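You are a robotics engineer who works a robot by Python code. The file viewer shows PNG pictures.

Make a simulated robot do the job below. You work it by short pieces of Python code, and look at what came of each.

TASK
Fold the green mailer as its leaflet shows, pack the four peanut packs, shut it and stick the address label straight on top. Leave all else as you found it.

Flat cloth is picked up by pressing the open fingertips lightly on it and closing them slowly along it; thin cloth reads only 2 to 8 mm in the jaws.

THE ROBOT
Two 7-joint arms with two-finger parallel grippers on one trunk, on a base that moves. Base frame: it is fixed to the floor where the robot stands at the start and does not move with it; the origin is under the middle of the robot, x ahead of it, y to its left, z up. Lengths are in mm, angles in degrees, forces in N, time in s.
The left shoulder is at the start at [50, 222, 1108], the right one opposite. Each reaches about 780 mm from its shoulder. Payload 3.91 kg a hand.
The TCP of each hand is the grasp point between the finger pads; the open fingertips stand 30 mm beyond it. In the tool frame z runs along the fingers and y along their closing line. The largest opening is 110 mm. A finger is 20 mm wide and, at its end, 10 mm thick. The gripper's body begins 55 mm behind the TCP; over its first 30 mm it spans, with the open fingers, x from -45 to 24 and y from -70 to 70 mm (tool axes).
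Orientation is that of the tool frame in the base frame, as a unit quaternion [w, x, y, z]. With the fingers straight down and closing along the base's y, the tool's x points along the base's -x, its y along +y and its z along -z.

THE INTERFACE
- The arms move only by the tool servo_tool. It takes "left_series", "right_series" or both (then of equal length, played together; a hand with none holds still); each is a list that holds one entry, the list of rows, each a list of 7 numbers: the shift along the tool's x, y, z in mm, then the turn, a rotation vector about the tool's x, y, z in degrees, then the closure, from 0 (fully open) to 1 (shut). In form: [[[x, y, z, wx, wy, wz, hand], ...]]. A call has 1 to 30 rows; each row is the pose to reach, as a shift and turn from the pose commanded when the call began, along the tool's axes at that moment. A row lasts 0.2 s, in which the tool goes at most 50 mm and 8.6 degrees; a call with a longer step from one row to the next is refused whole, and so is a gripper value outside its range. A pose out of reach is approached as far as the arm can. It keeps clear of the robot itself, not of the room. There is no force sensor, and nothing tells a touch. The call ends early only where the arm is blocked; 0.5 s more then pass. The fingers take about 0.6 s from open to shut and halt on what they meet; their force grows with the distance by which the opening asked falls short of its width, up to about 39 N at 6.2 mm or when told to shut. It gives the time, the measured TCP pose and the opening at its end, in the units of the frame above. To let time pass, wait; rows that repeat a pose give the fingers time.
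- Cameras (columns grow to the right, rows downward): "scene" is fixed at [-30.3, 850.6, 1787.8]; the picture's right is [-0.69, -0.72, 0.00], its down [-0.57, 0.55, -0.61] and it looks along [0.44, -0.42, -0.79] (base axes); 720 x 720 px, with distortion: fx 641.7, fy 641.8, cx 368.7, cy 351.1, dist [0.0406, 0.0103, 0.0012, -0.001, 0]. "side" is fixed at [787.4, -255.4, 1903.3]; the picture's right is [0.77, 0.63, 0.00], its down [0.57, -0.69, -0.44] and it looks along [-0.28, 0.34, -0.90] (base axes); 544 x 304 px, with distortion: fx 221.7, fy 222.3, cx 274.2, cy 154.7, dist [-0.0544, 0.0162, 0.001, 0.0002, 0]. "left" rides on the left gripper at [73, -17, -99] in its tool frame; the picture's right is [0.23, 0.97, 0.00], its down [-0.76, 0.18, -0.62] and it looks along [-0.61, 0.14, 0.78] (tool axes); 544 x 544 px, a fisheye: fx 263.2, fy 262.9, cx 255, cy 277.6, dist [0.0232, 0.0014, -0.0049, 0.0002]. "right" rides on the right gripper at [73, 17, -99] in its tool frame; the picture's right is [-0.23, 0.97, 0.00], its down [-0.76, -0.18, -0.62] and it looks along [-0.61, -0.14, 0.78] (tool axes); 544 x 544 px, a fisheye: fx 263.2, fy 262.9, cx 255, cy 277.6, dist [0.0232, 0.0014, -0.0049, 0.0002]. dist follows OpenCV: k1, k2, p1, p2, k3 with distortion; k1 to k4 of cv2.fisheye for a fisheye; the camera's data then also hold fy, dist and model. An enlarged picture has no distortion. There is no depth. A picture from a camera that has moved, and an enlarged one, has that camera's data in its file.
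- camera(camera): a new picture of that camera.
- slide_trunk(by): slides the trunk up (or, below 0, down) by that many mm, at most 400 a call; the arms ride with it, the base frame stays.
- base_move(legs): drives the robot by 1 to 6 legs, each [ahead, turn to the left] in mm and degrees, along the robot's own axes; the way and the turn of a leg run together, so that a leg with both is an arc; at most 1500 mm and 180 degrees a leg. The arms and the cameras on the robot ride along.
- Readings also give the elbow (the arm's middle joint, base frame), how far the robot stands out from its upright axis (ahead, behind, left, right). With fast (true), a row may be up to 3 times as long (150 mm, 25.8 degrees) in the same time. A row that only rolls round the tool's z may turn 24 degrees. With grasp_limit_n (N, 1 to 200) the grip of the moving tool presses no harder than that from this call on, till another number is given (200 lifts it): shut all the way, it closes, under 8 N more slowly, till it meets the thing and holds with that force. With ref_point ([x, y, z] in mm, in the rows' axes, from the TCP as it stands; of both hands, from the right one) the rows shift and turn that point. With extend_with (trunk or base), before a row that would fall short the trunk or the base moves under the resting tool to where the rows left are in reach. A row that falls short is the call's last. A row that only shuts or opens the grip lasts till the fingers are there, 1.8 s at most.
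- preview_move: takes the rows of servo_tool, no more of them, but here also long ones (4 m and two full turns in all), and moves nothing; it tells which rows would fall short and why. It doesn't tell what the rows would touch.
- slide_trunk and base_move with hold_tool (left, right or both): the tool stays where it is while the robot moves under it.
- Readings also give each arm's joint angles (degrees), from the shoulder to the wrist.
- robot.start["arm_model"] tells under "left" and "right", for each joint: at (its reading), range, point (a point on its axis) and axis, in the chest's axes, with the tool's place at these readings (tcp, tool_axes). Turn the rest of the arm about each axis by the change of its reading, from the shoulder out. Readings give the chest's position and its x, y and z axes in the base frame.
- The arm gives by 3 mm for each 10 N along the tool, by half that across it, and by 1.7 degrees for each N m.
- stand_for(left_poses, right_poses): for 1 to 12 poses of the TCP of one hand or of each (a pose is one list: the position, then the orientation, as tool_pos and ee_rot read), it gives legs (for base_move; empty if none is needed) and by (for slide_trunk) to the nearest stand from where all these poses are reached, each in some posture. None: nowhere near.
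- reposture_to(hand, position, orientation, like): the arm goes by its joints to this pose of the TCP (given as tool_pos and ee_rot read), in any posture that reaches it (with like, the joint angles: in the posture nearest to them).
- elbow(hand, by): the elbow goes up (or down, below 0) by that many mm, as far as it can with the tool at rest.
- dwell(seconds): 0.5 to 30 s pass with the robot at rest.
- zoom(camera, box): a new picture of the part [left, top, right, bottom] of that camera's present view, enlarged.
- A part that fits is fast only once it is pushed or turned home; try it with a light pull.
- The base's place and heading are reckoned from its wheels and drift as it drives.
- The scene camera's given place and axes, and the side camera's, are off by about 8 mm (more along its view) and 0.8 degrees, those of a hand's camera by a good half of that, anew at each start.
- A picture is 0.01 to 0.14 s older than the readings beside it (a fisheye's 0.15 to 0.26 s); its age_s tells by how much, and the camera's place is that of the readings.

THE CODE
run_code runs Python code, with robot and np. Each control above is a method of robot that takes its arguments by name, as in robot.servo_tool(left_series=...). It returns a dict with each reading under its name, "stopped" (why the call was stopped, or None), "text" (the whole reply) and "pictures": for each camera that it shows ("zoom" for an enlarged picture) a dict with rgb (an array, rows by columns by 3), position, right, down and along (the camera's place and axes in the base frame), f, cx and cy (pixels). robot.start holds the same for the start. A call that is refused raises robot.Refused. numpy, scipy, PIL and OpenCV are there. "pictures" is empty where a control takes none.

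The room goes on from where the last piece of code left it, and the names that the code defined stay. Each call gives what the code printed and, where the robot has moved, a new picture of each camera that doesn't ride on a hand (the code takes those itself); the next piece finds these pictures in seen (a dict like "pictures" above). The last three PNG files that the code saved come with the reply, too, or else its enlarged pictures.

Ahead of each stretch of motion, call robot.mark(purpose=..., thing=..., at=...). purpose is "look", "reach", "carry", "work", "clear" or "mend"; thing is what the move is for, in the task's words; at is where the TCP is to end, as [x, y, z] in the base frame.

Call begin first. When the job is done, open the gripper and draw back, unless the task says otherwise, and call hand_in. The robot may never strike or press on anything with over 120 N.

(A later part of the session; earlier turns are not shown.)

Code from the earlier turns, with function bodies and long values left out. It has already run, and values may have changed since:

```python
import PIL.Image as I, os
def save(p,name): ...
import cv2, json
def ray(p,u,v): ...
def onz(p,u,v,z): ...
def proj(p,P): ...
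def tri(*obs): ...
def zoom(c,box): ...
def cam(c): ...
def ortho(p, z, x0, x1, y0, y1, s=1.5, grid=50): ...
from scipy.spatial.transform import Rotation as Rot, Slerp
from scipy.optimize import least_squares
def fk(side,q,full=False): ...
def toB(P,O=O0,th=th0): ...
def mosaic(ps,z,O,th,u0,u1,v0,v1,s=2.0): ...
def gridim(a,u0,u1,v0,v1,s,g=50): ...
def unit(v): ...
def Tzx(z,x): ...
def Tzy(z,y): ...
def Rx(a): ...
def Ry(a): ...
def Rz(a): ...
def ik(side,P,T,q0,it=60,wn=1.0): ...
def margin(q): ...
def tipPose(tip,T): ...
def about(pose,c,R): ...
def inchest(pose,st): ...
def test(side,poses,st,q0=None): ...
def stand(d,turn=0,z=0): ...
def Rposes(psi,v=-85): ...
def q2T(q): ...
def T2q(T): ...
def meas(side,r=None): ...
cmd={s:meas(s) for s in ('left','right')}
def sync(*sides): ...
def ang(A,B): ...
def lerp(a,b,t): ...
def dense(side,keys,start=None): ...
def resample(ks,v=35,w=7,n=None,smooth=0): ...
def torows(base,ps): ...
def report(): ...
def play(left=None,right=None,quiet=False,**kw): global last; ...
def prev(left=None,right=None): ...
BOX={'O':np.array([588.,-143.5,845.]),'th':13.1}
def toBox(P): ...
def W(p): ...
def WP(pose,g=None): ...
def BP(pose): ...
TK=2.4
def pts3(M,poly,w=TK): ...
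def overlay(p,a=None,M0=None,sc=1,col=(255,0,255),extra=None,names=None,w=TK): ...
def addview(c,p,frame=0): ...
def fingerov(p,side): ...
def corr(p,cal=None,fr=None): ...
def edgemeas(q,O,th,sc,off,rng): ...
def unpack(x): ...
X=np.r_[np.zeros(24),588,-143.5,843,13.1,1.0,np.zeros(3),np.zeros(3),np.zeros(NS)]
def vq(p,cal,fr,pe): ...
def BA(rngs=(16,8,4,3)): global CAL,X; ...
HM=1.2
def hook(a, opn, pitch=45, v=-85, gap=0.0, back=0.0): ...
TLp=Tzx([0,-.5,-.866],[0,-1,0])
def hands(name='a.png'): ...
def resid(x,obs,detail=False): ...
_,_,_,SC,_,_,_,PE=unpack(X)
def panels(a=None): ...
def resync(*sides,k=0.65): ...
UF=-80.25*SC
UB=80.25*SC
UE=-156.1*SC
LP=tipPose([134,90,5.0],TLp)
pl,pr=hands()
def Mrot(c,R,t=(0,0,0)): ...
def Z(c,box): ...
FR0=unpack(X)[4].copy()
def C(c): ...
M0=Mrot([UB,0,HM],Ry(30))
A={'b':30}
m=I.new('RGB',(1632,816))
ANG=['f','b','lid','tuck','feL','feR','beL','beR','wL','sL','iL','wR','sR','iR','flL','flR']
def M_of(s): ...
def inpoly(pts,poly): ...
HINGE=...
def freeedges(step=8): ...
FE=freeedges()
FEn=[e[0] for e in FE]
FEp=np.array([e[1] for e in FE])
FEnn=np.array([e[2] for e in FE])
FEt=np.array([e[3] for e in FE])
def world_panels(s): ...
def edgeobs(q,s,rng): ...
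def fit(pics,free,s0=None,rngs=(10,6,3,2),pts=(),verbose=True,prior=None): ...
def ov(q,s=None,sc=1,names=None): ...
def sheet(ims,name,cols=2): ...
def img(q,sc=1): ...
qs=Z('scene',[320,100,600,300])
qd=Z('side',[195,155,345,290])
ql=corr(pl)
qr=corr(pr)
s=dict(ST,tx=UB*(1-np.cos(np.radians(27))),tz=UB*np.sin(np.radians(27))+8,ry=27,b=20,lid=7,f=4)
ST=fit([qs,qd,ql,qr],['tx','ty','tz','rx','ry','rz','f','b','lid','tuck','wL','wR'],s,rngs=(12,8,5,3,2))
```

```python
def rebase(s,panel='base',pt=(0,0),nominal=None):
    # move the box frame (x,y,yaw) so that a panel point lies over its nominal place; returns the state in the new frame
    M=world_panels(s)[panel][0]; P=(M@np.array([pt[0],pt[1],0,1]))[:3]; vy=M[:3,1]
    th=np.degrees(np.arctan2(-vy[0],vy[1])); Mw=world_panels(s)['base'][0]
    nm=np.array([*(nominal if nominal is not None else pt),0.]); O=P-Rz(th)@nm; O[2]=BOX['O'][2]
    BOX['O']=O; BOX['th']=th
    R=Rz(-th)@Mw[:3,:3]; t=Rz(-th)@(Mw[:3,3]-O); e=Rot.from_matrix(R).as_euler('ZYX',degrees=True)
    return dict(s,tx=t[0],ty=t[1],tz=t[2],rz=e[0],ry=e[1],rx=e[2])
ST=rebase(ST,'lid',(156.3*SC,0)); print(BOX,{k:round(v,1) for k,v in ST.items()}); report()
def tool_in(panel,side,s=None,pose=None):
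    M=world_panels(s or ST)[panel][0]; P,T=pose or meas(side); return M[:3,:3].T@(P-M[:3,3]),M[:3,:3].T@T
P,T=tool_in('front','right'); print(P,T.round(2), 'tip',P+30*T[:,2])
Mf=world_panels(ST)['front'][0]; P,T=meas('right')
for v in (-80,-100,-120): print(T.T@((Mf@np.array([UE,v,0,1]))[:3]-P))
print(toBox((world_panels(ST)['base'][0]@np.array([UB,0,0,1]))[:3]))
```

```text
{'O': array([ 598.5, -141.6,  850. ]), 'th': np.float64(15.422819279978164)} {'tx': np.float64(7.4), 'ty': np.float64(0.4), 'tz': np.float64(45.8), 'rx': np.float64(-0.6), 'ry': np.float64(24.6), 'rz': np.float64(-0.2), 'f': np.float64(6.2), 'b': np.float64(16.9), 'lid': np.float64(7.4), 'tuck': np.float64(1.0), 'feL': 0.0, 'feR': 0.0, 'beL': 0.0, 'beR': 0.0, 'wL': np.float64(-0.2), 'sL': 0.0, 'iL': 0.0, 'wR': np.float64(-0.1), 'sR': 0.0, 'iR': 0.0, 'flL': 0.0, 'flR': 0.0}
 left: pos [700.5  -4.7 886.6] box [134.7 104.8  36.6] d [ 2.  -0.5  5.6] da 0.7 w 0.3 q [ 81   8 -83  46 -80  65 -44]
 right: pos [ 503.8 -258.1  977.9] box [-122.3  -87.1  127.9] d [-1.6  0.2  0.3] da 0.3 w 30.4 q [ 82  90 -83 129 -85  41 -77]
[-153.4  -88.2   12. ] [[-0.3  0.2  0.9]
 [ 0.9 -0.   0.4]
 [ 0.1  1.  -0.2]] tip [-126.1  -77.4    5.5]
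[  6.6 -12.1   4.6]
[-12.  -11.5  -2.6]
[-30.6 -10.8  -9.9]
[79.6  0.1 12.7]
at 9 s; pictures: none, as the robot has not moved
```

```python
psi=20; TR0=Tzx([np.cos(np.radians(psi)),np.sin(np.radians(psi)),0],[-np.sin(np.radians(psi)),np.cos(np.radians(psi)),0])
PIN=(np.array([-153.5,-87.3,HM]),TR0)
def rp(beta,f,hb=0,du=0,dv=0):
    p=about(about(PIN,[UF,0,HM],Ry(f)),[UB,0,HM],Ry(beta)); return (p[0]+[du,dv,hb],p[1])
def hk(beta,f,hb,opn):
    p=rp(beta,f,hb); T=Ry(45)@TR0; return (p[0]+T[:,1]*max(0,opn/2-HM),T,1-opn/110)
keys=[WP(hk(31,6.5,11,18)),WP(hk(36,7,10.5,7))]
pr_=resample(dense('right',keys),v=14)+[WP(rp(38,7,10),1)]*3
robot.mark(purpose='work',thing='green mailer: fold the back crease',at=W(rp(73,16)[0]).tolist())
keys2=[WP(rp(*k),1) for k in ((42,8.5,7.5),(46,10,5),(50,11.5,3.5),(55,13,2),(60,14,1),(65,15,.5),(69,15.5,0),(73,16,0))]
prev(right=pr_+keys2)
play(right=pr_)
pl,pr=hands()
qs=Z('scene',[320,60,620,300]); qd=Z('side',[195,150,345,290])
def state_from(beta,f,hb,**k):
    M=Mrot([UB,0,HM],Ry(beta),(0,0,hb)); return dict(ST,tx=M[0,3],ty=0,tz=M[2,3],rx=0,ry=beta,rz=0,f=f,**k)
ST=fit([qs,qd,corr(pl),corr(pr)],['tx','ty','tz','rx','ry','rz','f','b','lid','tuck'],state_from(38,7,10,b=30,lid=7.5),rngs=(10,6,3,2))
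print(toBox((world_panels(ST)['base'][0]@np.array([UB,0,HM,1]))[:3]),tool_in('front','right'))
sheet([ov(qs),ov(qd,sc=1.3),ov(corr(pl)),ov(corr(pr))],'a.png')
```

```text
14 rows: every row is in reach
t 10.1 rows 6
 left: pos [700.4  -5.1 886.3] box [134.5 104.5  36.3] d [ 1.8 -0.9  5.3] da 0.7 w 0.3 q [ 81   8 -83  46 -80  65 -45]
 right: pos [ 526.8 -251.9 1011.6] box [-98.5 -87.3 161.6] d [-0.3  0.   0.2] da 0.3 w 2.4 q [ 85  85 -79 124 -83  47 -76]
n [172, 221, 25, 100] tx=17.1(0.1) ty=-1.7(0.1) tz=58.6(0.2) rx=-0.0(0.0) ry=37.7(0.1) rz=0.5(0.0) f=8.0(0.3) b=30.0(0.4) lid=7.8(0.4) tuck=0.1(0.4)
[80.7 -1.1 10.9] (array([-155.6,  -84.5,   -0.5]), array([[-0.3, -0. ,  0.9],
       [ 0.9, -0. ,  0.3],
       [ 0. ,  1. ,  0. ]]))
at 10 s; pictures: scene, side, a.png
```

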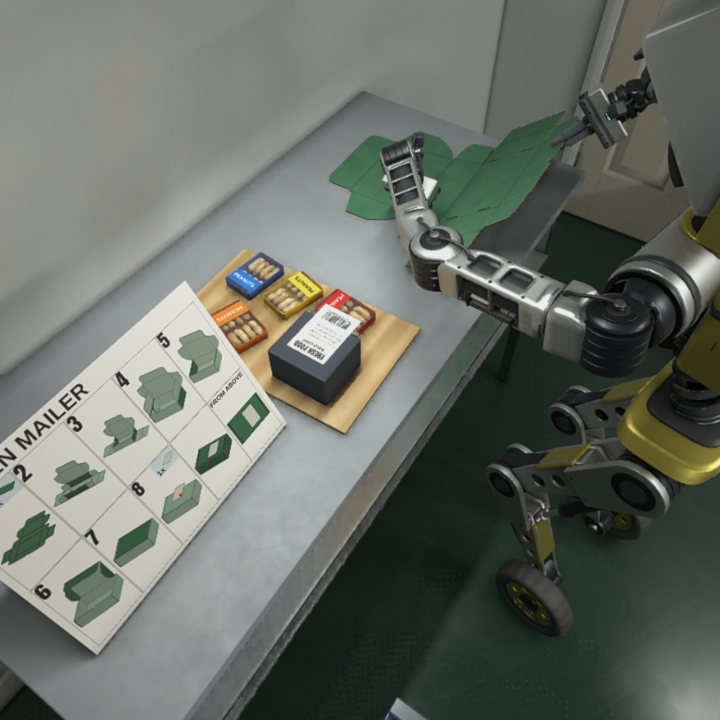

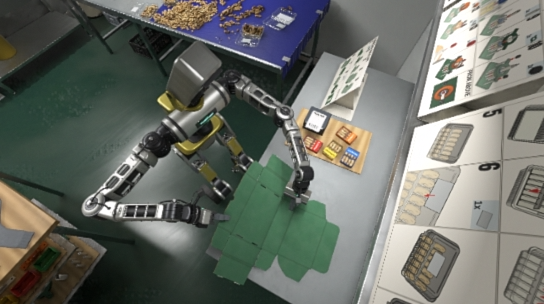

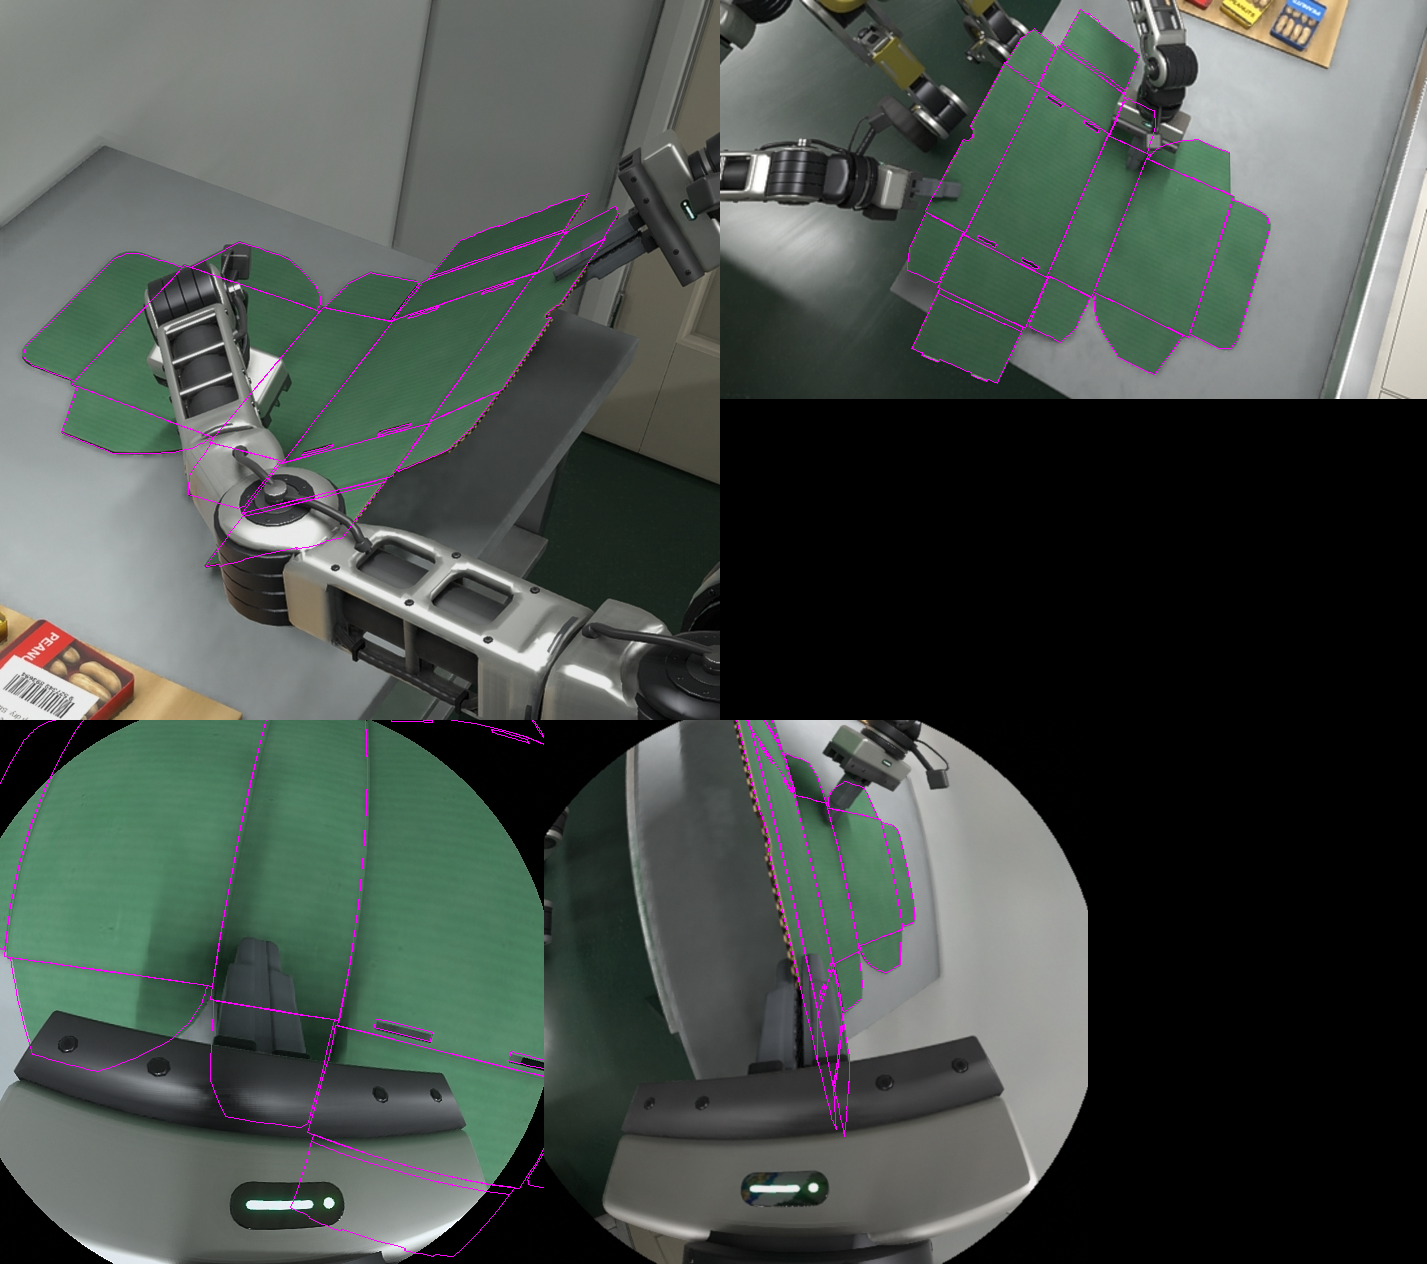

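```python
PIN=(np.array([-154.2,-87.3,HM]),TR0)
keys2=[WP(rp(*k),1) for k in ((42,8.5,7.5),(46,10,5),(50,11.5,3.5),(55,13,2),(60,14,1),(65,15,.5),(69,15.5,0),(73,16,0))]
play(right=resample(dense('right',keys2),v=18,w=5))
pl,pr=hands()
qs=Z('scene',[300,40,600,300]); qd=Z('side',[200,150,345,290])
ST=fit([qs,qd,corr(pl),corr(pr)],['tx','ty','tz','rx','ry','rz','f','b','lid','tuck'],state_from(73,16,1,b=72,lid=1),rngs=(10,6,3,2))
print(toBox((world_panels(ST)['base'][0]@np.array([UB,0,HM,1]))[:3]),tool_in('front','right'))
sheet([ov(qs),ov(qd,sc=1.3),ov(corr(pl)),ov(corr(pr))],'a.png')
```

```text
t 12.3 rows 9
 left: pos [699.4  -4.5 883.3] box [133.7 105.3  33.3] d [ 1.  -0.   2.3] da 0.6 w 0.3 q [ 81   8 -84  46 -79  64 -45]
 right: pos [ 649.6 -215.8 1079.5] box [ 29.5 -85.1 229.5] d [-2.2  2.2  1.6] da 0.6 w 2.3 q [105  32 -87  51 -66 102 -80]
n [119, 202, 22, 120] tx=55.5(0.1) ty=-1.2(0.1) tz=77.1(0.3) rx=-0.0(0.2) ry=73.1(0.1) rz=0.6(0.2) f=15.2(0.3) b=73.1(0.5) lid=0.1(0.7) tuck=0.2(0.5)
[79.7 -0.9  1.5] (array([-155.5,  -83.7,   -1.5]), array([[-0.3,  0. ,  0.9],
       [ 0.9, -0. ,  0.3],
       [ 0. ,  1. ,  0. ]]))
at 12 s; pictures: scene, side, a.png
```

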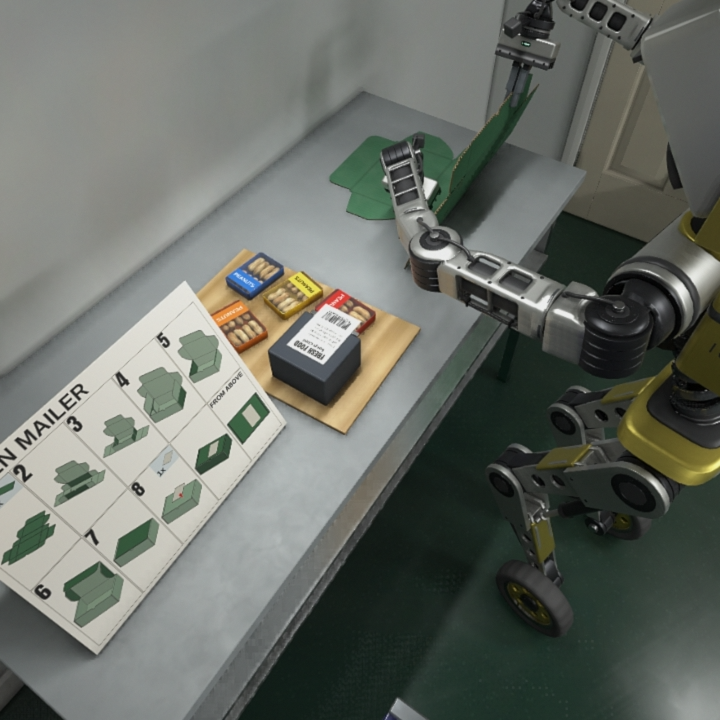

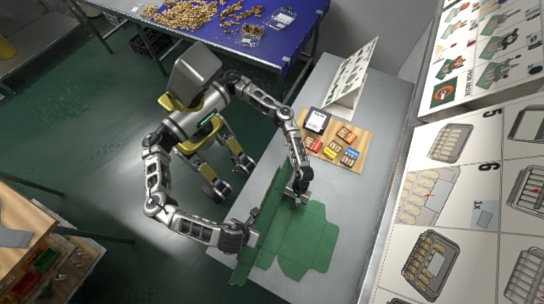

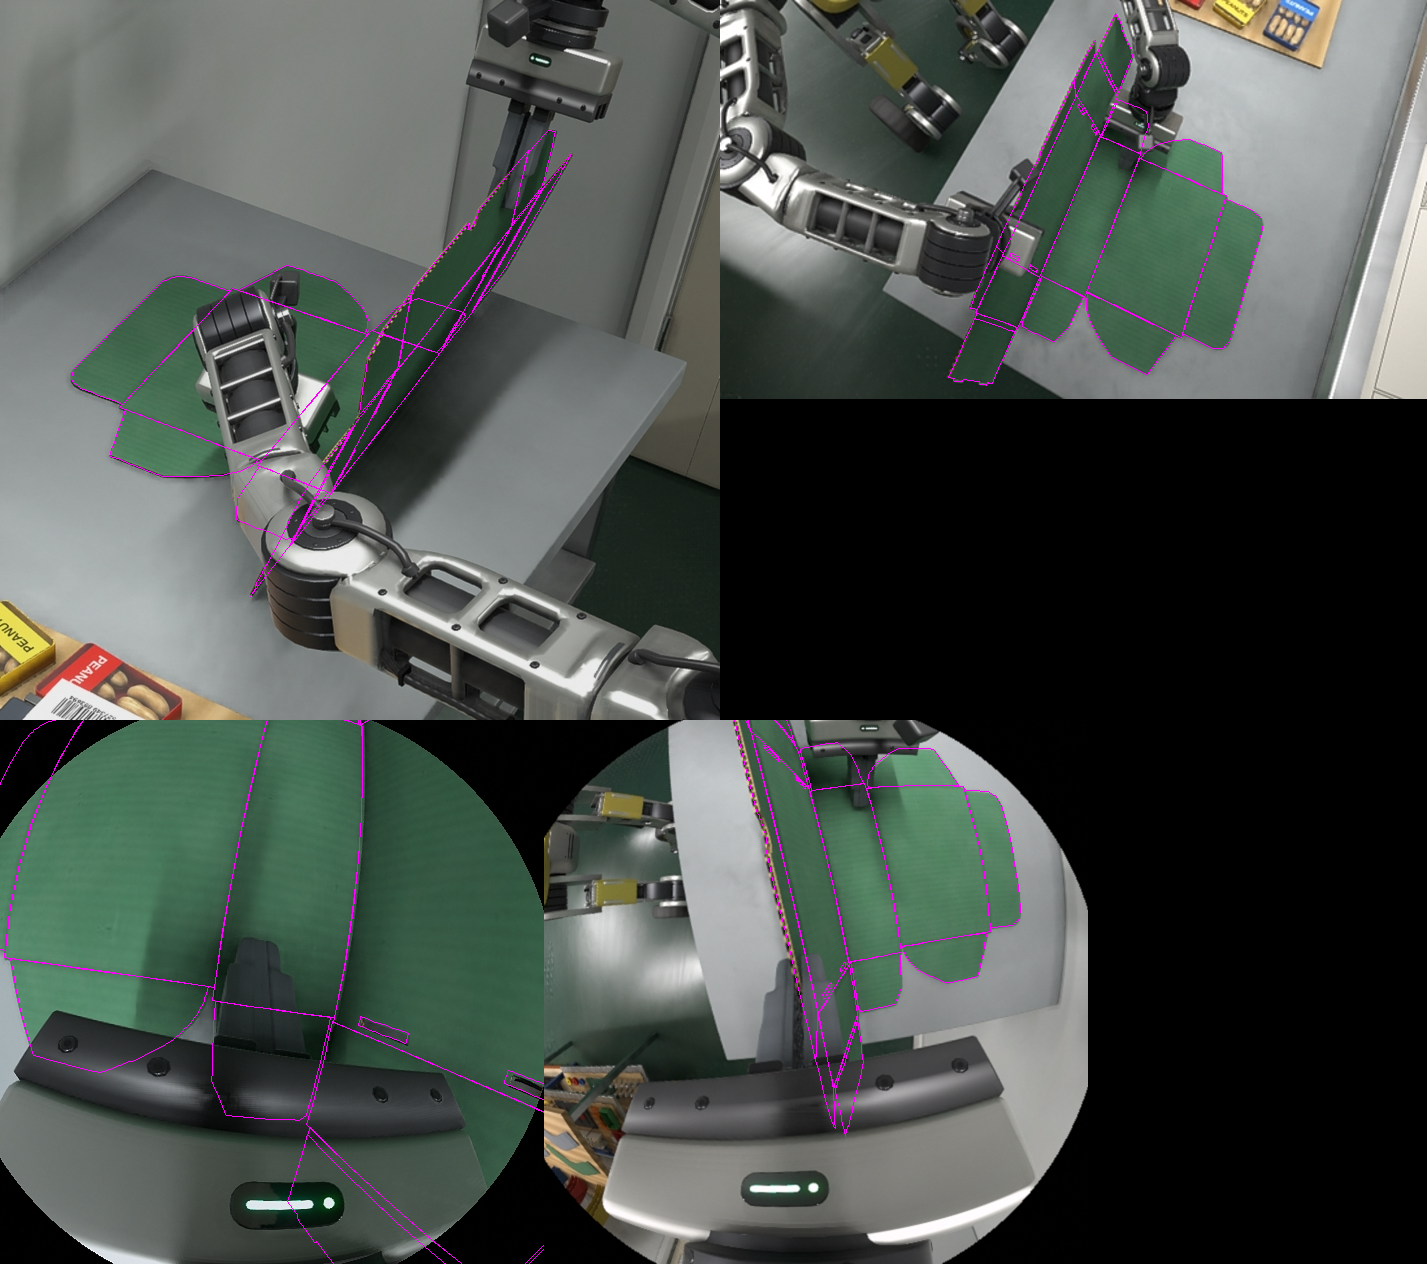

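```python
EDGE=[np.array([592.6,-138.1,850])+Rz(13.46)@np.array(p) for p in ([-118.6,-246,0],[-112,284,0])]; print([toBox(e) for e in EDGE])
Tb=Tzx([-.2,-.97,-.13],[0,0,1])
DU=-22
def low(b):
    t=1-b/73; pitch=89-17*t; return WP(rp(b,pitch-b,-0.8*t,DU*max(0,(58-b)/58)),1)
R1_=[low(b) for b in (69,64,60,58,57,56,55,54,52,49,45,40,35,30,25,20,15,10,6,3,1,0)]
Lw=tipPose([140,222,100],Tb)
Lk=[WP(tipPose([138,105,30],TLp),1),WP(tipPose([143,205,62],lerp((LP[0],TLp,1),(LP[0],Tb,1),.45)[1]),1),WP(Lw,1)]
L1_=[(cmd['left'][0],cmd['left'][1],1)]*2+resample(dense('left',Lk),v=26,w=6.5,smooth=2)
print(len(L1_),[(toBox(p[0]+30*p[1][:,2])).round().tolist() for p in L1_])
r=prev(left=L1_,right=R1_)
```

```text
[array([-131.7, -236.8,   -0. ]), array([-107. ,  292.6,   -0. ])]
12 [[132.0, 90.0, 5.0], [132.0, 90.0, 5.0], [137.0, 105.0, 24.0], [139.0, 126.0, 35.0], [140.0, 148.0, 43.0], [141.0, 170.0, 51.0], [142.0, 189.0, 59.0], [142.0, 202.0, 67.0], [142.0, 209.0, 75.0], [141.0, 214.0, 84.0], [141.0, 218.0, 92.0], [140.0, 222.0, 100.0]]
22 rows: every row is in reach
at 12 s; pictures: scene, side
```

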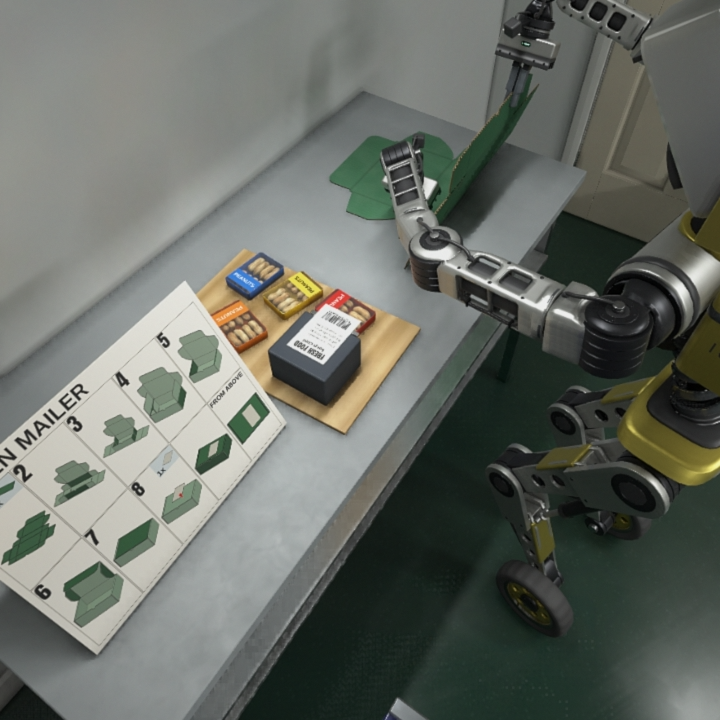

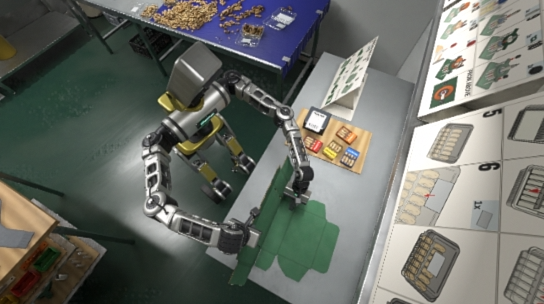

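```python
def _samples():
    o={}
    for n,(M,poly) in panels().items():
        if n.startswith('slot'): continue
        P=np.array(poly); lo,hi=P.min(0),P.max(0)
        g=np.stack(np.meshgrid(np.arange(lo[0],hi[0],4.),np.arange(lo[1],hi[1],4.)),-1).reshape(-1,2); g=g[inpoly(g,poly)]
        e=np.vstack([np.linspace(a,b,int(np.linalg.norm(b-a)/2)+2) for a,b in zip(P,np.roll(P,-1,0))])
        g=np.vstack([g,e]); o[n]=np.c_[g,np.full(len(g),TK/2),np.ones(len(g))]
    return o
SMP=_samples()
def gboxes(side,g):
    w=110*(1-g)/2; cy=-17 if side=='left' else 17; B={}
    for s,n in ((1,'+'),(-1,'-')):
        yy=lambda a,b:sorted((s*a,s*b))
        B['tip'+n]=([-10,10],yy(w,w+10),[8,30]); B['fin'+n]=([-10,10],yy(w,w+16),[-42,8]); B['blk'+n]=([-14,14],yy(w,w+22),[-55,-42])
    B['body']=([-45,24],[-66,66],[-125,-55]); B['cam']=([58,102],[cy-22,cy+22],[-128,-82]); B['camarm']=([24,70],[cy-10,cy+10],[-150,-110]); B['wrist']=([-44,44],[-44,44],[-235,-110])
    return B
def clear(side,pose,s,skip=(),top=3,parts=None):
    P,T,g=pose; res=[]; wp=world_panels(s); B=gboxes(side,g)
    for n,S in SMP.items():
        if n in skip: continue
        L=((S@wp[n][0].T)[:,:3]-P)@T
        for k,b in B.items():
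            if parts and not any(k.startswith(x) for x in parts): continue
            b=np.array(b,float); d=np.abs(L-b.mean(1))-(b[:,1]-b[:,0])/2
            sd=np.linalg.norm(np.maximum(d,0),axis=1)+np.minimum(d.max(1),0); res.append((round(float(sd.min()-TK/2),1),k,n))
    for k,b in B.items():
        if parts and not any(k.startswith(x) for x in parts): continue
        c=np.array([[x,y,z] for x in b[0] for y in b[1] for z in b[2]])@T.T+P; res.append((round(float(c[:,2].min()-BOX['O'][2]),1),k,'table'))
    return sorted(res)[:top]
bs=(69,64,60,58,57,56,55,54,52,49,45,40,35,30,25,20,15,10,6,3,1,0)
for i,b in enumerate(bs):
    if i%2: continue
    s=state_from(b,89-17*(1-b/73)-b,0,b=max(b,60),lid=0); s['tx']+=DU*max(0,(58-b)/58)
    print(b,clear('left',L1_[min(i,len(L1_)-1)],s))
```

```text
69 [(-1.6, 'tip+', 'back'), (-1.2, 'tip-', 'back'), (-0.0, 'tip+', 'table')]
60 [(16.9, 'tip+', 'back'), (16.9, 'tip-', 'back'), (18.0, 'tip+', 'beL')]
57 [(30.7, 'tip-', 'beL'), (31.3, 'tip+', 'beL'), (36.8, 'tip-', 'table')]
55 [(43.9, 'tip+', 'beL'), (44.1, 'tip-', 'beL'), (49.2, 'body', 'iL')]
52 [(59.3, 'tip+', 'beL'), (59.4, 'tip-', 'beL'), (61.6, 'body', 'iL')]
45 [(67.3, 'body', 'table'), (70.0, 'tip+', 'beL'), (70.3, 'tip-', 'beL')]
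35 [(66.4, 'body', 'table'), (70.5, 'tip-', 'flL'), (70.7, 'tip+', 'beL')]
25 [(54.2, 'tip-', 'flL'), (61.9, 'tip+', 'flL'), (64.7, 'tip+', 'beL')]
15 [(42.4, 'tip-', 'flL'), (48.4, 'tip+', 'flL'), (60.2, 'fin-', 'flL')]
6 [(40.2, 'tip-', 'flL'), (42.0, 'tip+', 'flL'), (61.2, 'fin-', 'flL')]
1 [(44.3, 'tip+', 'flL'), (44.3, 'tip-', 'flL'), (64.7, 'fin+', 'flL')]
at 12 s; pictures: none, as the robot has not moved
```

```python
robot.mark(purpose='work',thing='green mailer: lay the base down, front wall up',at=R1_[-1][0].tolist())
play(left=L1_,right=R1_)
pl,pr=hands()
qs=Z('scene',[330,50,610,330]); qd=Z('side',[195,150,345,290])
s=state_from(0,72,0,b=55,lid=0); s['tx']+=DU
sheet([ov(qs,s),ov(qd,s,sc=1.3),ov(corr(pl),s),ov(corr(pr),s)],'a.png')
```

```text
t 17.0 rows 22
 left: pos [671.3 140.7 953.8] box [145.2 252.8 103.8] d [-0.8  1.6 -0.1] da 0.5 w 0.3 q [ 60  32 -51  51 -41  75 -88]
 right: pos [ 501.6 -258.5  922.6] box [-124.5  -86.9   72.6] d [-0.   0.4  1. ] da 0.4 w 2.3 q [ 86  76 -89 116 -80  63 -72]
at 17 s; pictures: scene, side, a.png
```

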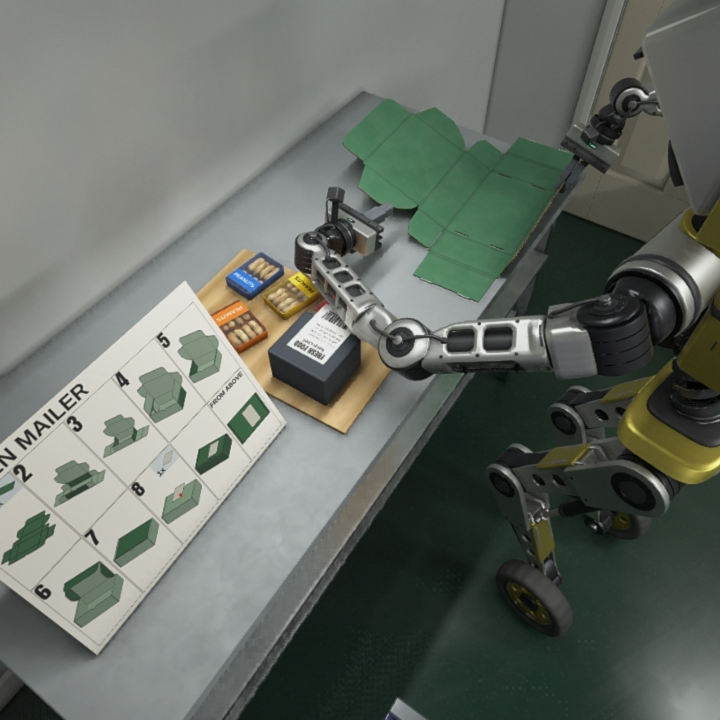

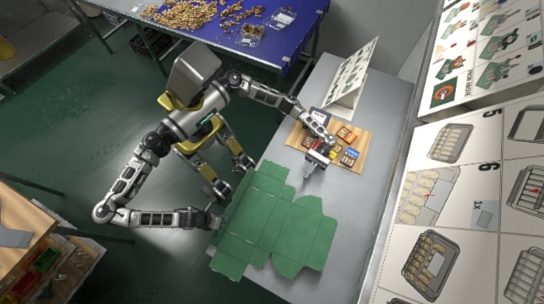

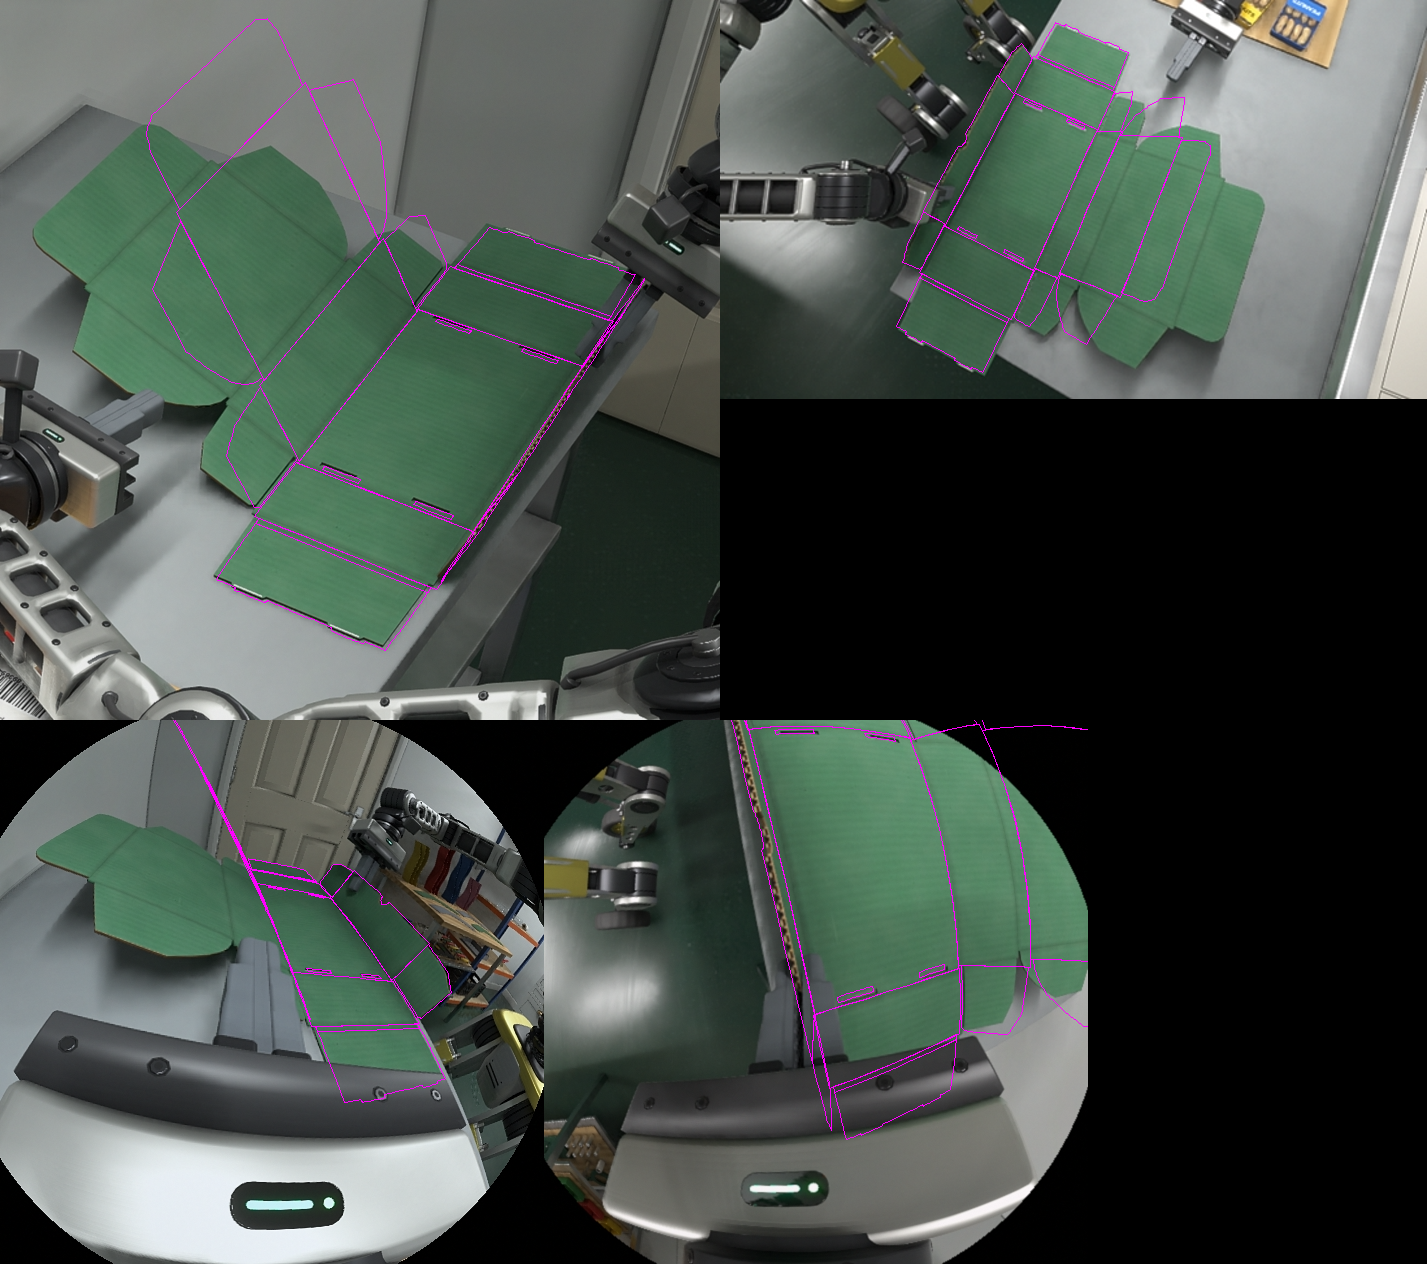

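```python
ql,qr=corr(pl),corr(pr)
s=dict(s,b=32,lid=-8)
ST=fit([qs,qd,ql,qr],['tx','ty','tz','rx','ry','rz','f','b','lid','tuck'],s,rngs=(25,15,10,6,3,2),pts=[(qs,'flL',(282.5,180.3),(73,353)),(qs,'flR',(282.5,-180.3),(271,146)),(qs,'beL',(138,197.2),(201,469))])
sheet([ov(qs),ov(qd,sc=1.3),ov(ql),ov(qr)],'a.png')
```

```text
n [206, 250, 201, 70] tx=-18.0(0.1) ty=-2.1(0.1) tz=-0.3(0.1) rx=0.0(0.0) ry=-0.3(0.1) rz=0.0(0.0) f=71.3(0.2) b=21.9(0.3) lid=-0.5(0.5) tuck=-0.8(0.4)
at 17 s; pictures: a.png
```

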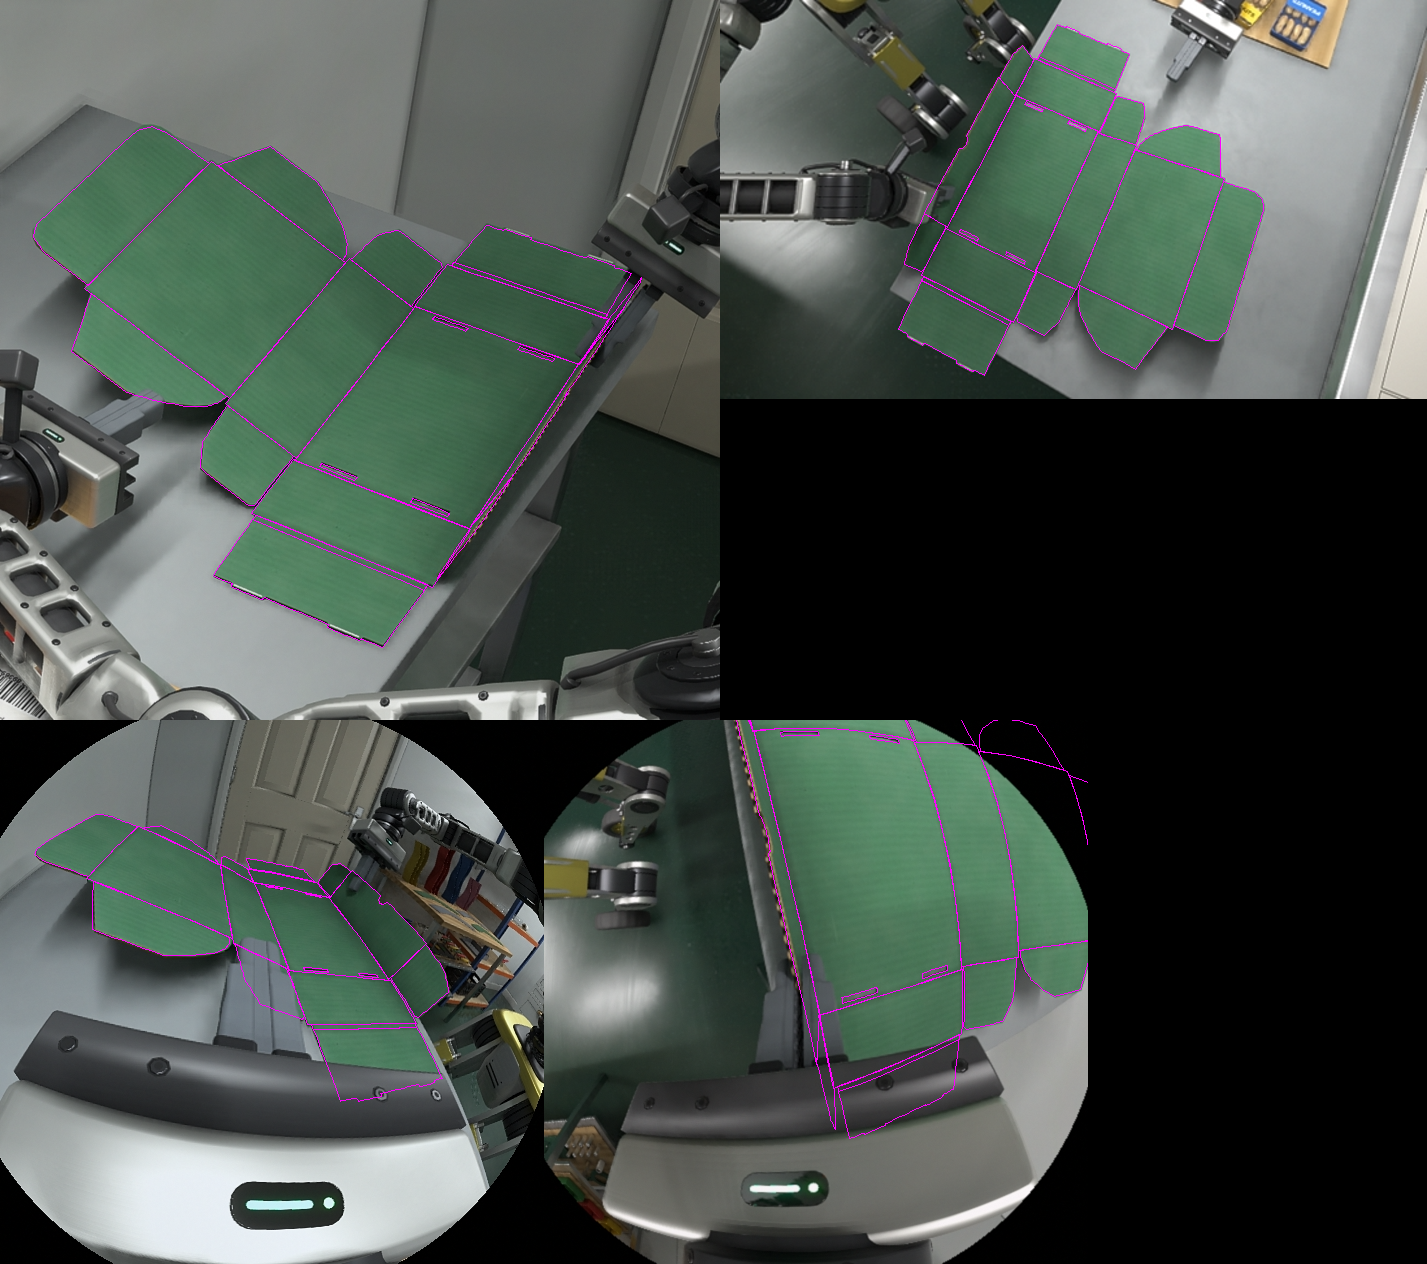

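```python
ST=rebase(ST); print(BOX); report()
last=robot.dwell(seconds=4); report()
def look(sb=[330,50,610,330],db=[195,150,345,290]):
    global qs,qd,ql,qr
    qs=Z('scene',sb); qd=Z('side',db); ql=C('left'); qr=C('right'); return [qs,qd,ql,qr]
def show(s=None,name='a.png'): sheet([ov(qs,s),ov(qd,s,sc=1.3),ov(ql,s),ov(qr,s)],name)
ST=fit(look(),['tx','ty','tz','rx','ry','rz','f','b','lid','tuck'],ST,rngs=(10,6,3,2))
print(tool_in('front','right'))
a=Z('right',[180,150,330,330]); b=Z('left',[190,120,330,260]); sheet([img(a),img(b)],'a.png')
```

```text
{'O': array([ 581.7, -148.4,  850. ]), 'th': np.float64(15.46809111300471)}
 left: pos [671.3 140.7 953.8] box [163.4 254.7 103.8] d [-0.8  1.6 -0.1] da 0.5 w 0.3 q [ 60  32 -51  51 -41  75 -88]
 right: pos [ 501.6 -258.5  922.6] box [-106.6  -84.8   72.6] d [-0.   0.4  1. ] da 0.4 w 2.3 q [ 86  76 -89 116 -80  63 -72]
 left: pos [671.4 140.6 953.7] box [163.5 254.6 103.7] d [-0.7  1.5 -0.2] da 0.3 w 0.3 q [ 60  32 -51  51 -41  75 -88]
 right: pos [ 501.1 -258.8  922.4] box [-107.2  -84.9   72.4] d [-0.6  0.2  0.8] da 0.9 w 2.3 q [ 86  77 -89 117 -80  63 -72]
n [208, 252, 201, 74] tx=-0.1(0.1) ty=-0.3(0.1) tz=-0.2(0.1) rx=-0.0(0.0) ry=-0.4(0.1) rz=0.1(0.0) f=71.3(0.2) b=22.1(0.3) lid=-1.1(0.4) tuck=-0.4(0.4)
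(array([-156.4,  -84.5,   -1.5]), array([[-0.3,  0. ,  0.9],
       [ 0.9, -0. ,  0.3],
       [ 0. ,  1. , -0. ]]))
at 21 s; pictures: scene, side, a.png
```

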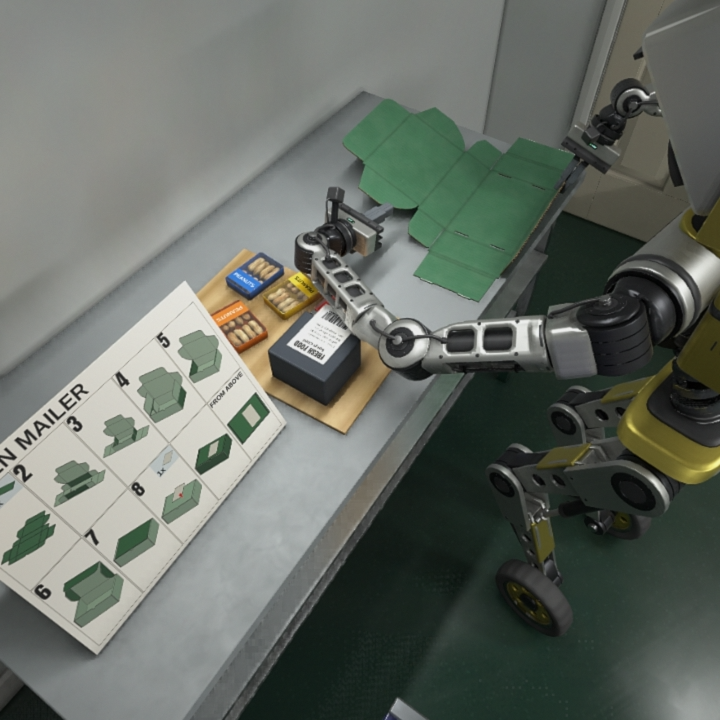

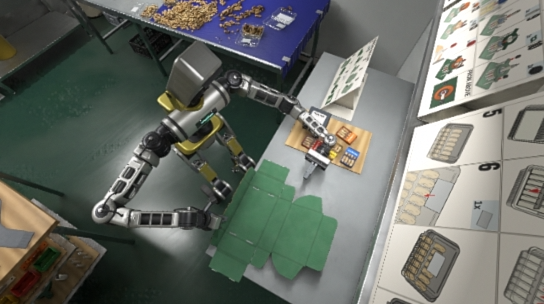

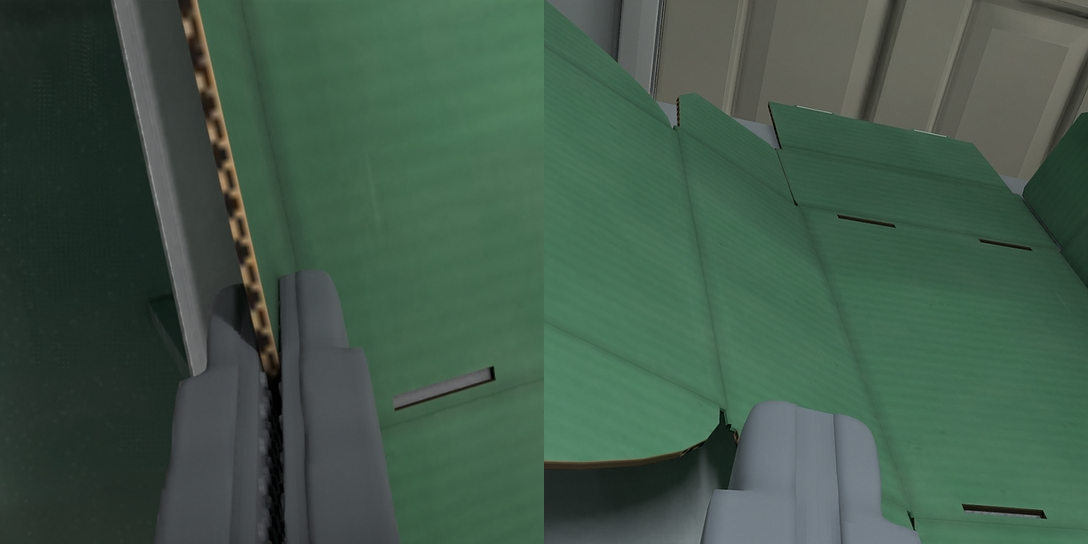

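```python
resync('left')
Rhold=BP(cmd['right']); F0=72.0
def rfront(f,dw=0.0,du=0,dv=0):
    p=about(Rhold,[UF,0,HM],Ry(f-F0)); return WP((p[0]+[du,dv,dw],p[1]),1)
def lidpush(b,r=138,v=108,T=None):
    n=np.array([np.sin(np.radians(b)),0,-np.cos(np.radians(b))]); e=np.array([np.cos(np.radians(b)),0,np.sin(np.radians(b))])
    if T is None:
        yaw=np.interp(b,[20,50,90,140],[0.0,.16,.16,.05]); T=Tzx([-yaw,-.97,-.22],[0,0,1])
    off=10*abs(T[:,0]@n)+10*abs(T[:,1]@n)+TK/2-1.5
    return tipPose(np.array([UB,v,HM])+e*r+n*off,T)
Lk=[WP(lidpush(19,v=235),1),WP(lidpush(17,v=205),1),WP(lidpush(17.5,v=160),1)]
Lk[0]=WP(tipPose([195,228,52],lidpush(20)[1]),1)
La=resample(dense('left',Lk),v=28,smooth=1)
bs=[20,24,29,35,42,50,58,66,74,82,90,98,106,114,121,127,132,136,138]
Lb=[WP(lidpush(b,v=np.interp(b,[18,50],[158,108])),1) for b in bs]
Rb=[rfront(np.interp(b,[74,125],[72,45]),np.interp(b,[20,40],[0,-1.5])) for b in bs]
for p in La: print(toBox(p[0]+30*p[1][:,2]),clear('left',p,ST,top=2))
for b,p,r_ in list(zip(bs,Lb,Rb))[::2]:
    s=dict(ST,b=max(22,b-4*min(1,b/70)),lid=8*min(1,b/70)*(b>22),f=np.interp(b,[74,125],[72,45]))
    print(b,clear('left',p,s,skip=('lid',),top=2),clear('right',r_,s,skip=('front','feR'),top=1))
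r=prev(left=La+Lb,right=[Rb[0]]*len(La)+Rb)
```

```text
[175.9 226.2  76.6] [(47.1, 'body', 'table'), (55.2, 'tip-', 'flL')]
[193.8 224.3  54.1] [(28.0, 'body', 'table'), (40.6, 'wrist', 'table')]
[209.2 211.6  36.4] [(11.3, 'body', 'table'), (24.4, 'wrist', 'table')]
[214.8 186.8  30.6] [(5.5, 'body', 'table'), (14.9, 'tip+', 'flL')]
[214.6 160.   31.2] [(6.2, 'body', 'table'), (6.2, 'tip+', 'flL')]
20 [(0.3, 'tip+', 'flL'), (0.6, 'fin+', 'flL')] [(38.4, 'tip-', 'table')]
29 [(-7.0, 'fin+', 'flL'), (-2.3, 'tip+', 'flL')] [(37.7, 'tip-', 'table')]
42 [(-6.5, 'fin+', 'flL'), (-1.5, 'tip+', 'flL')] [(36.9, 'tip-', 'table')]
58 [(-3.4, 'fin+', 'flL'), (-2.8, 'blk+', 'flL')] [(36.9, 'tip-', 'table')]
74 [(-2.8, 'fin+', 'flL'), (-1.8, 'blk+', 'flL')] [(36.9, 'tip-', 'table')]
90 [(-2.4, 'fin+', 'flL'), (-1.0, 'tip+', 'flL')] [(32.5, 'tip-', 'table')]
106 [(-2.0, 'fin+', 'flL'), (-1.2, 'tip+', 'flL')] [(27.4, 'tip-', 'table')]
121 [(-1.0, 'tip+', 'flL'), (-0.9, 'fin+', 'flL')] [(22.1, 'tip-', 'table')]
132 [(-0.5, 'tip+', 'flL'), (-0.1, 'fin+', 'flL')] [(20.6, 'tip-', 'table')]
138 [(-0.8, 'tip+', 'flL'), (-0.0, 'fin+', 'flL')] [(20.6, 'tip-', 'table')]
24 rows: every row is in reach
at 21 s; pictures: scene, side
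```

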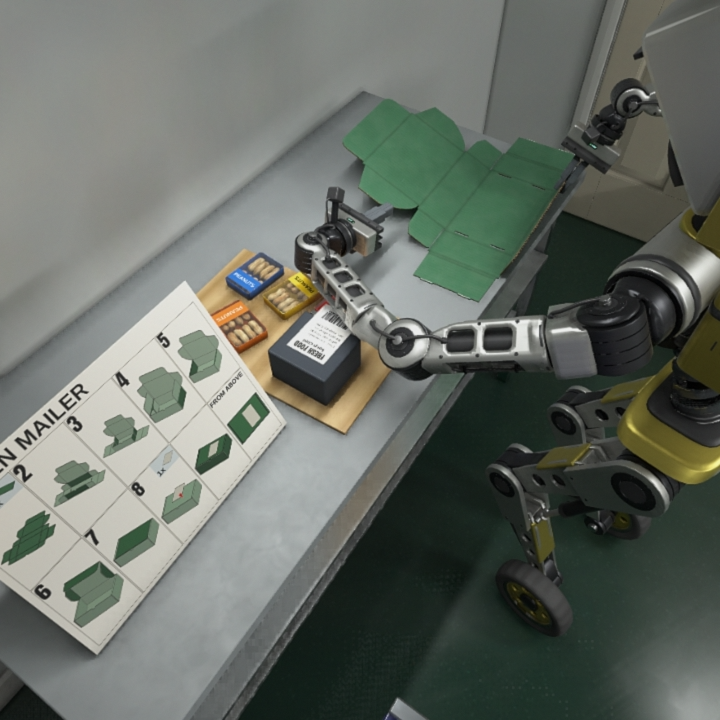

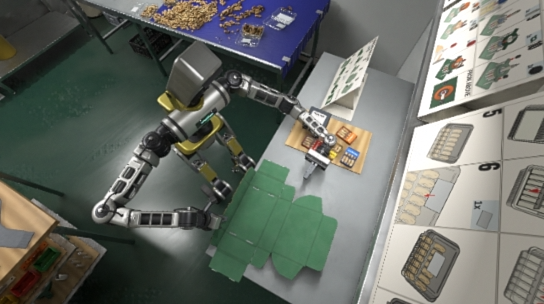

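```python
def Tl(b): return Tzx([-np.interp(b,[20,50,90,140],[0.0,.2,.2,.08]),-.95,-np.interp(b,[22,55],[.36,.22])],[0,0,1])
Lk=[WP(tipPose([195,222,55],Tl(20)),1),WP(lidpush(15.5,v=198,T=Tl(20)),1),WP(lidpush(16.5,v=162,T=Tl(20)),1)]
La=resample(dense('left',Lk),v=26,smooth=1)
Lb=[WP(lidpush(b,v=np.interp(b,[18,62],[160,114]),T=Tl(b)),1) for b in bs]
for p in La+Lb[:3]: print(toBox(p[0]+30*p[1][:,2]),clear('left',p,ST,top=2),'wrist',toBox(p[0]-190*p[1][:,2]))
robot.mark(purpose='work',thing='green mailer: fold the back wall up',at=Lb[-1][0].tolist())
k=12
play(left=La+Lb[:k],right=[(cmd['right'][0],cmd['right'][1],1)]*len(La)+Rb[:k])
s=dict(ST,b=bs[k-1]-4,lid=8,f=np.interp(bs[k-1],[74,125],[72,45]))
ST=fit(look([360,20,640,310]),['tx','ty','tz','rx','ry','rz','f','b','lid','tuck','flL'],s,rngs=(18,10,6,3,2)); show()
```

```text
[170.7 223.6  84.3] [(57.7, 'tip-', 'flL'), (57.8, 'body', 'table')] wrist [199.3 436.8 130.3]
[183.6 222.6  68.7] [(48.1, 'tip-', 'flL'), (49.7, 'body', 'table')] wrist [197.  432.9 131.9]
[198.1 216.9  50.5] [(34.4, 'tip-', 'flL'), (36.9, 'tip+', 'flL')] wrist [199.6 423.2 126.8]
[209.6 204.8  35. ] [(23.0, 'body', 'table'), (24.3, 'tip-', 'flL')] wrist [209.6 410.5 112.9]
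[215.2 184.7  27.9] [(15.7, 'tip+', 'flL'), (16.0, 'body', 'table')] wrist [215.2 390.4 105.9]
[215.  162.   29.4] [(6.2, 'tip+', 'flL'), (6.7, 'fin+', 'flL')] wrist [215.  367.7 107.3]
[213.1 157.9  37.2] [(-2.5, 'tip+', 'flL'), (-1.9, 'fin+', 'flL')] wrist [213.1 363.6 115.2]
[210.5 153.7  46. ] [(-7.0, 'fin-', 'flL'), (-5.2, 'tip-', 'flL')] wrist [216.3 360.  122.3]
[206.3 148.5  56.8] [(-5.4, 'tip-', 'flL'), (-4.1, 'tip+', 'flL')] wrist [219.4 355.9 128.9]
t 25.1 rows 18
 left: pos [617.4   8.1 995.9] box [ 76.1 141.3 145.9] d [ 0.2 -1.4 -0.1] da 0.3 w 0.3 q [ 61  32 -58  82 -54  50 -64]
 right: pos [ 486.6 -263.8  915.3] box [-122.5  -85.9   65.3] d [-1.1 -0.7  2.9] da 0.7 w 2.5 q [ 81  86 -90 125 -87  47 -75]
n [235, 162, 74, 39] tx=-1.3(0.1) ty=-2.0(0.1) tz=4.2(0.1) rx=-0.1(0.0) ry=-2.8(0.1) rz=-0.2(0.0) f=61.9(0.2) b=92.5(0.2) lid=5.3(0.3) tuck=-0.1(0.3) flL=2.8(0.3)
at 25 s; pictures: scene, side, a.png
```

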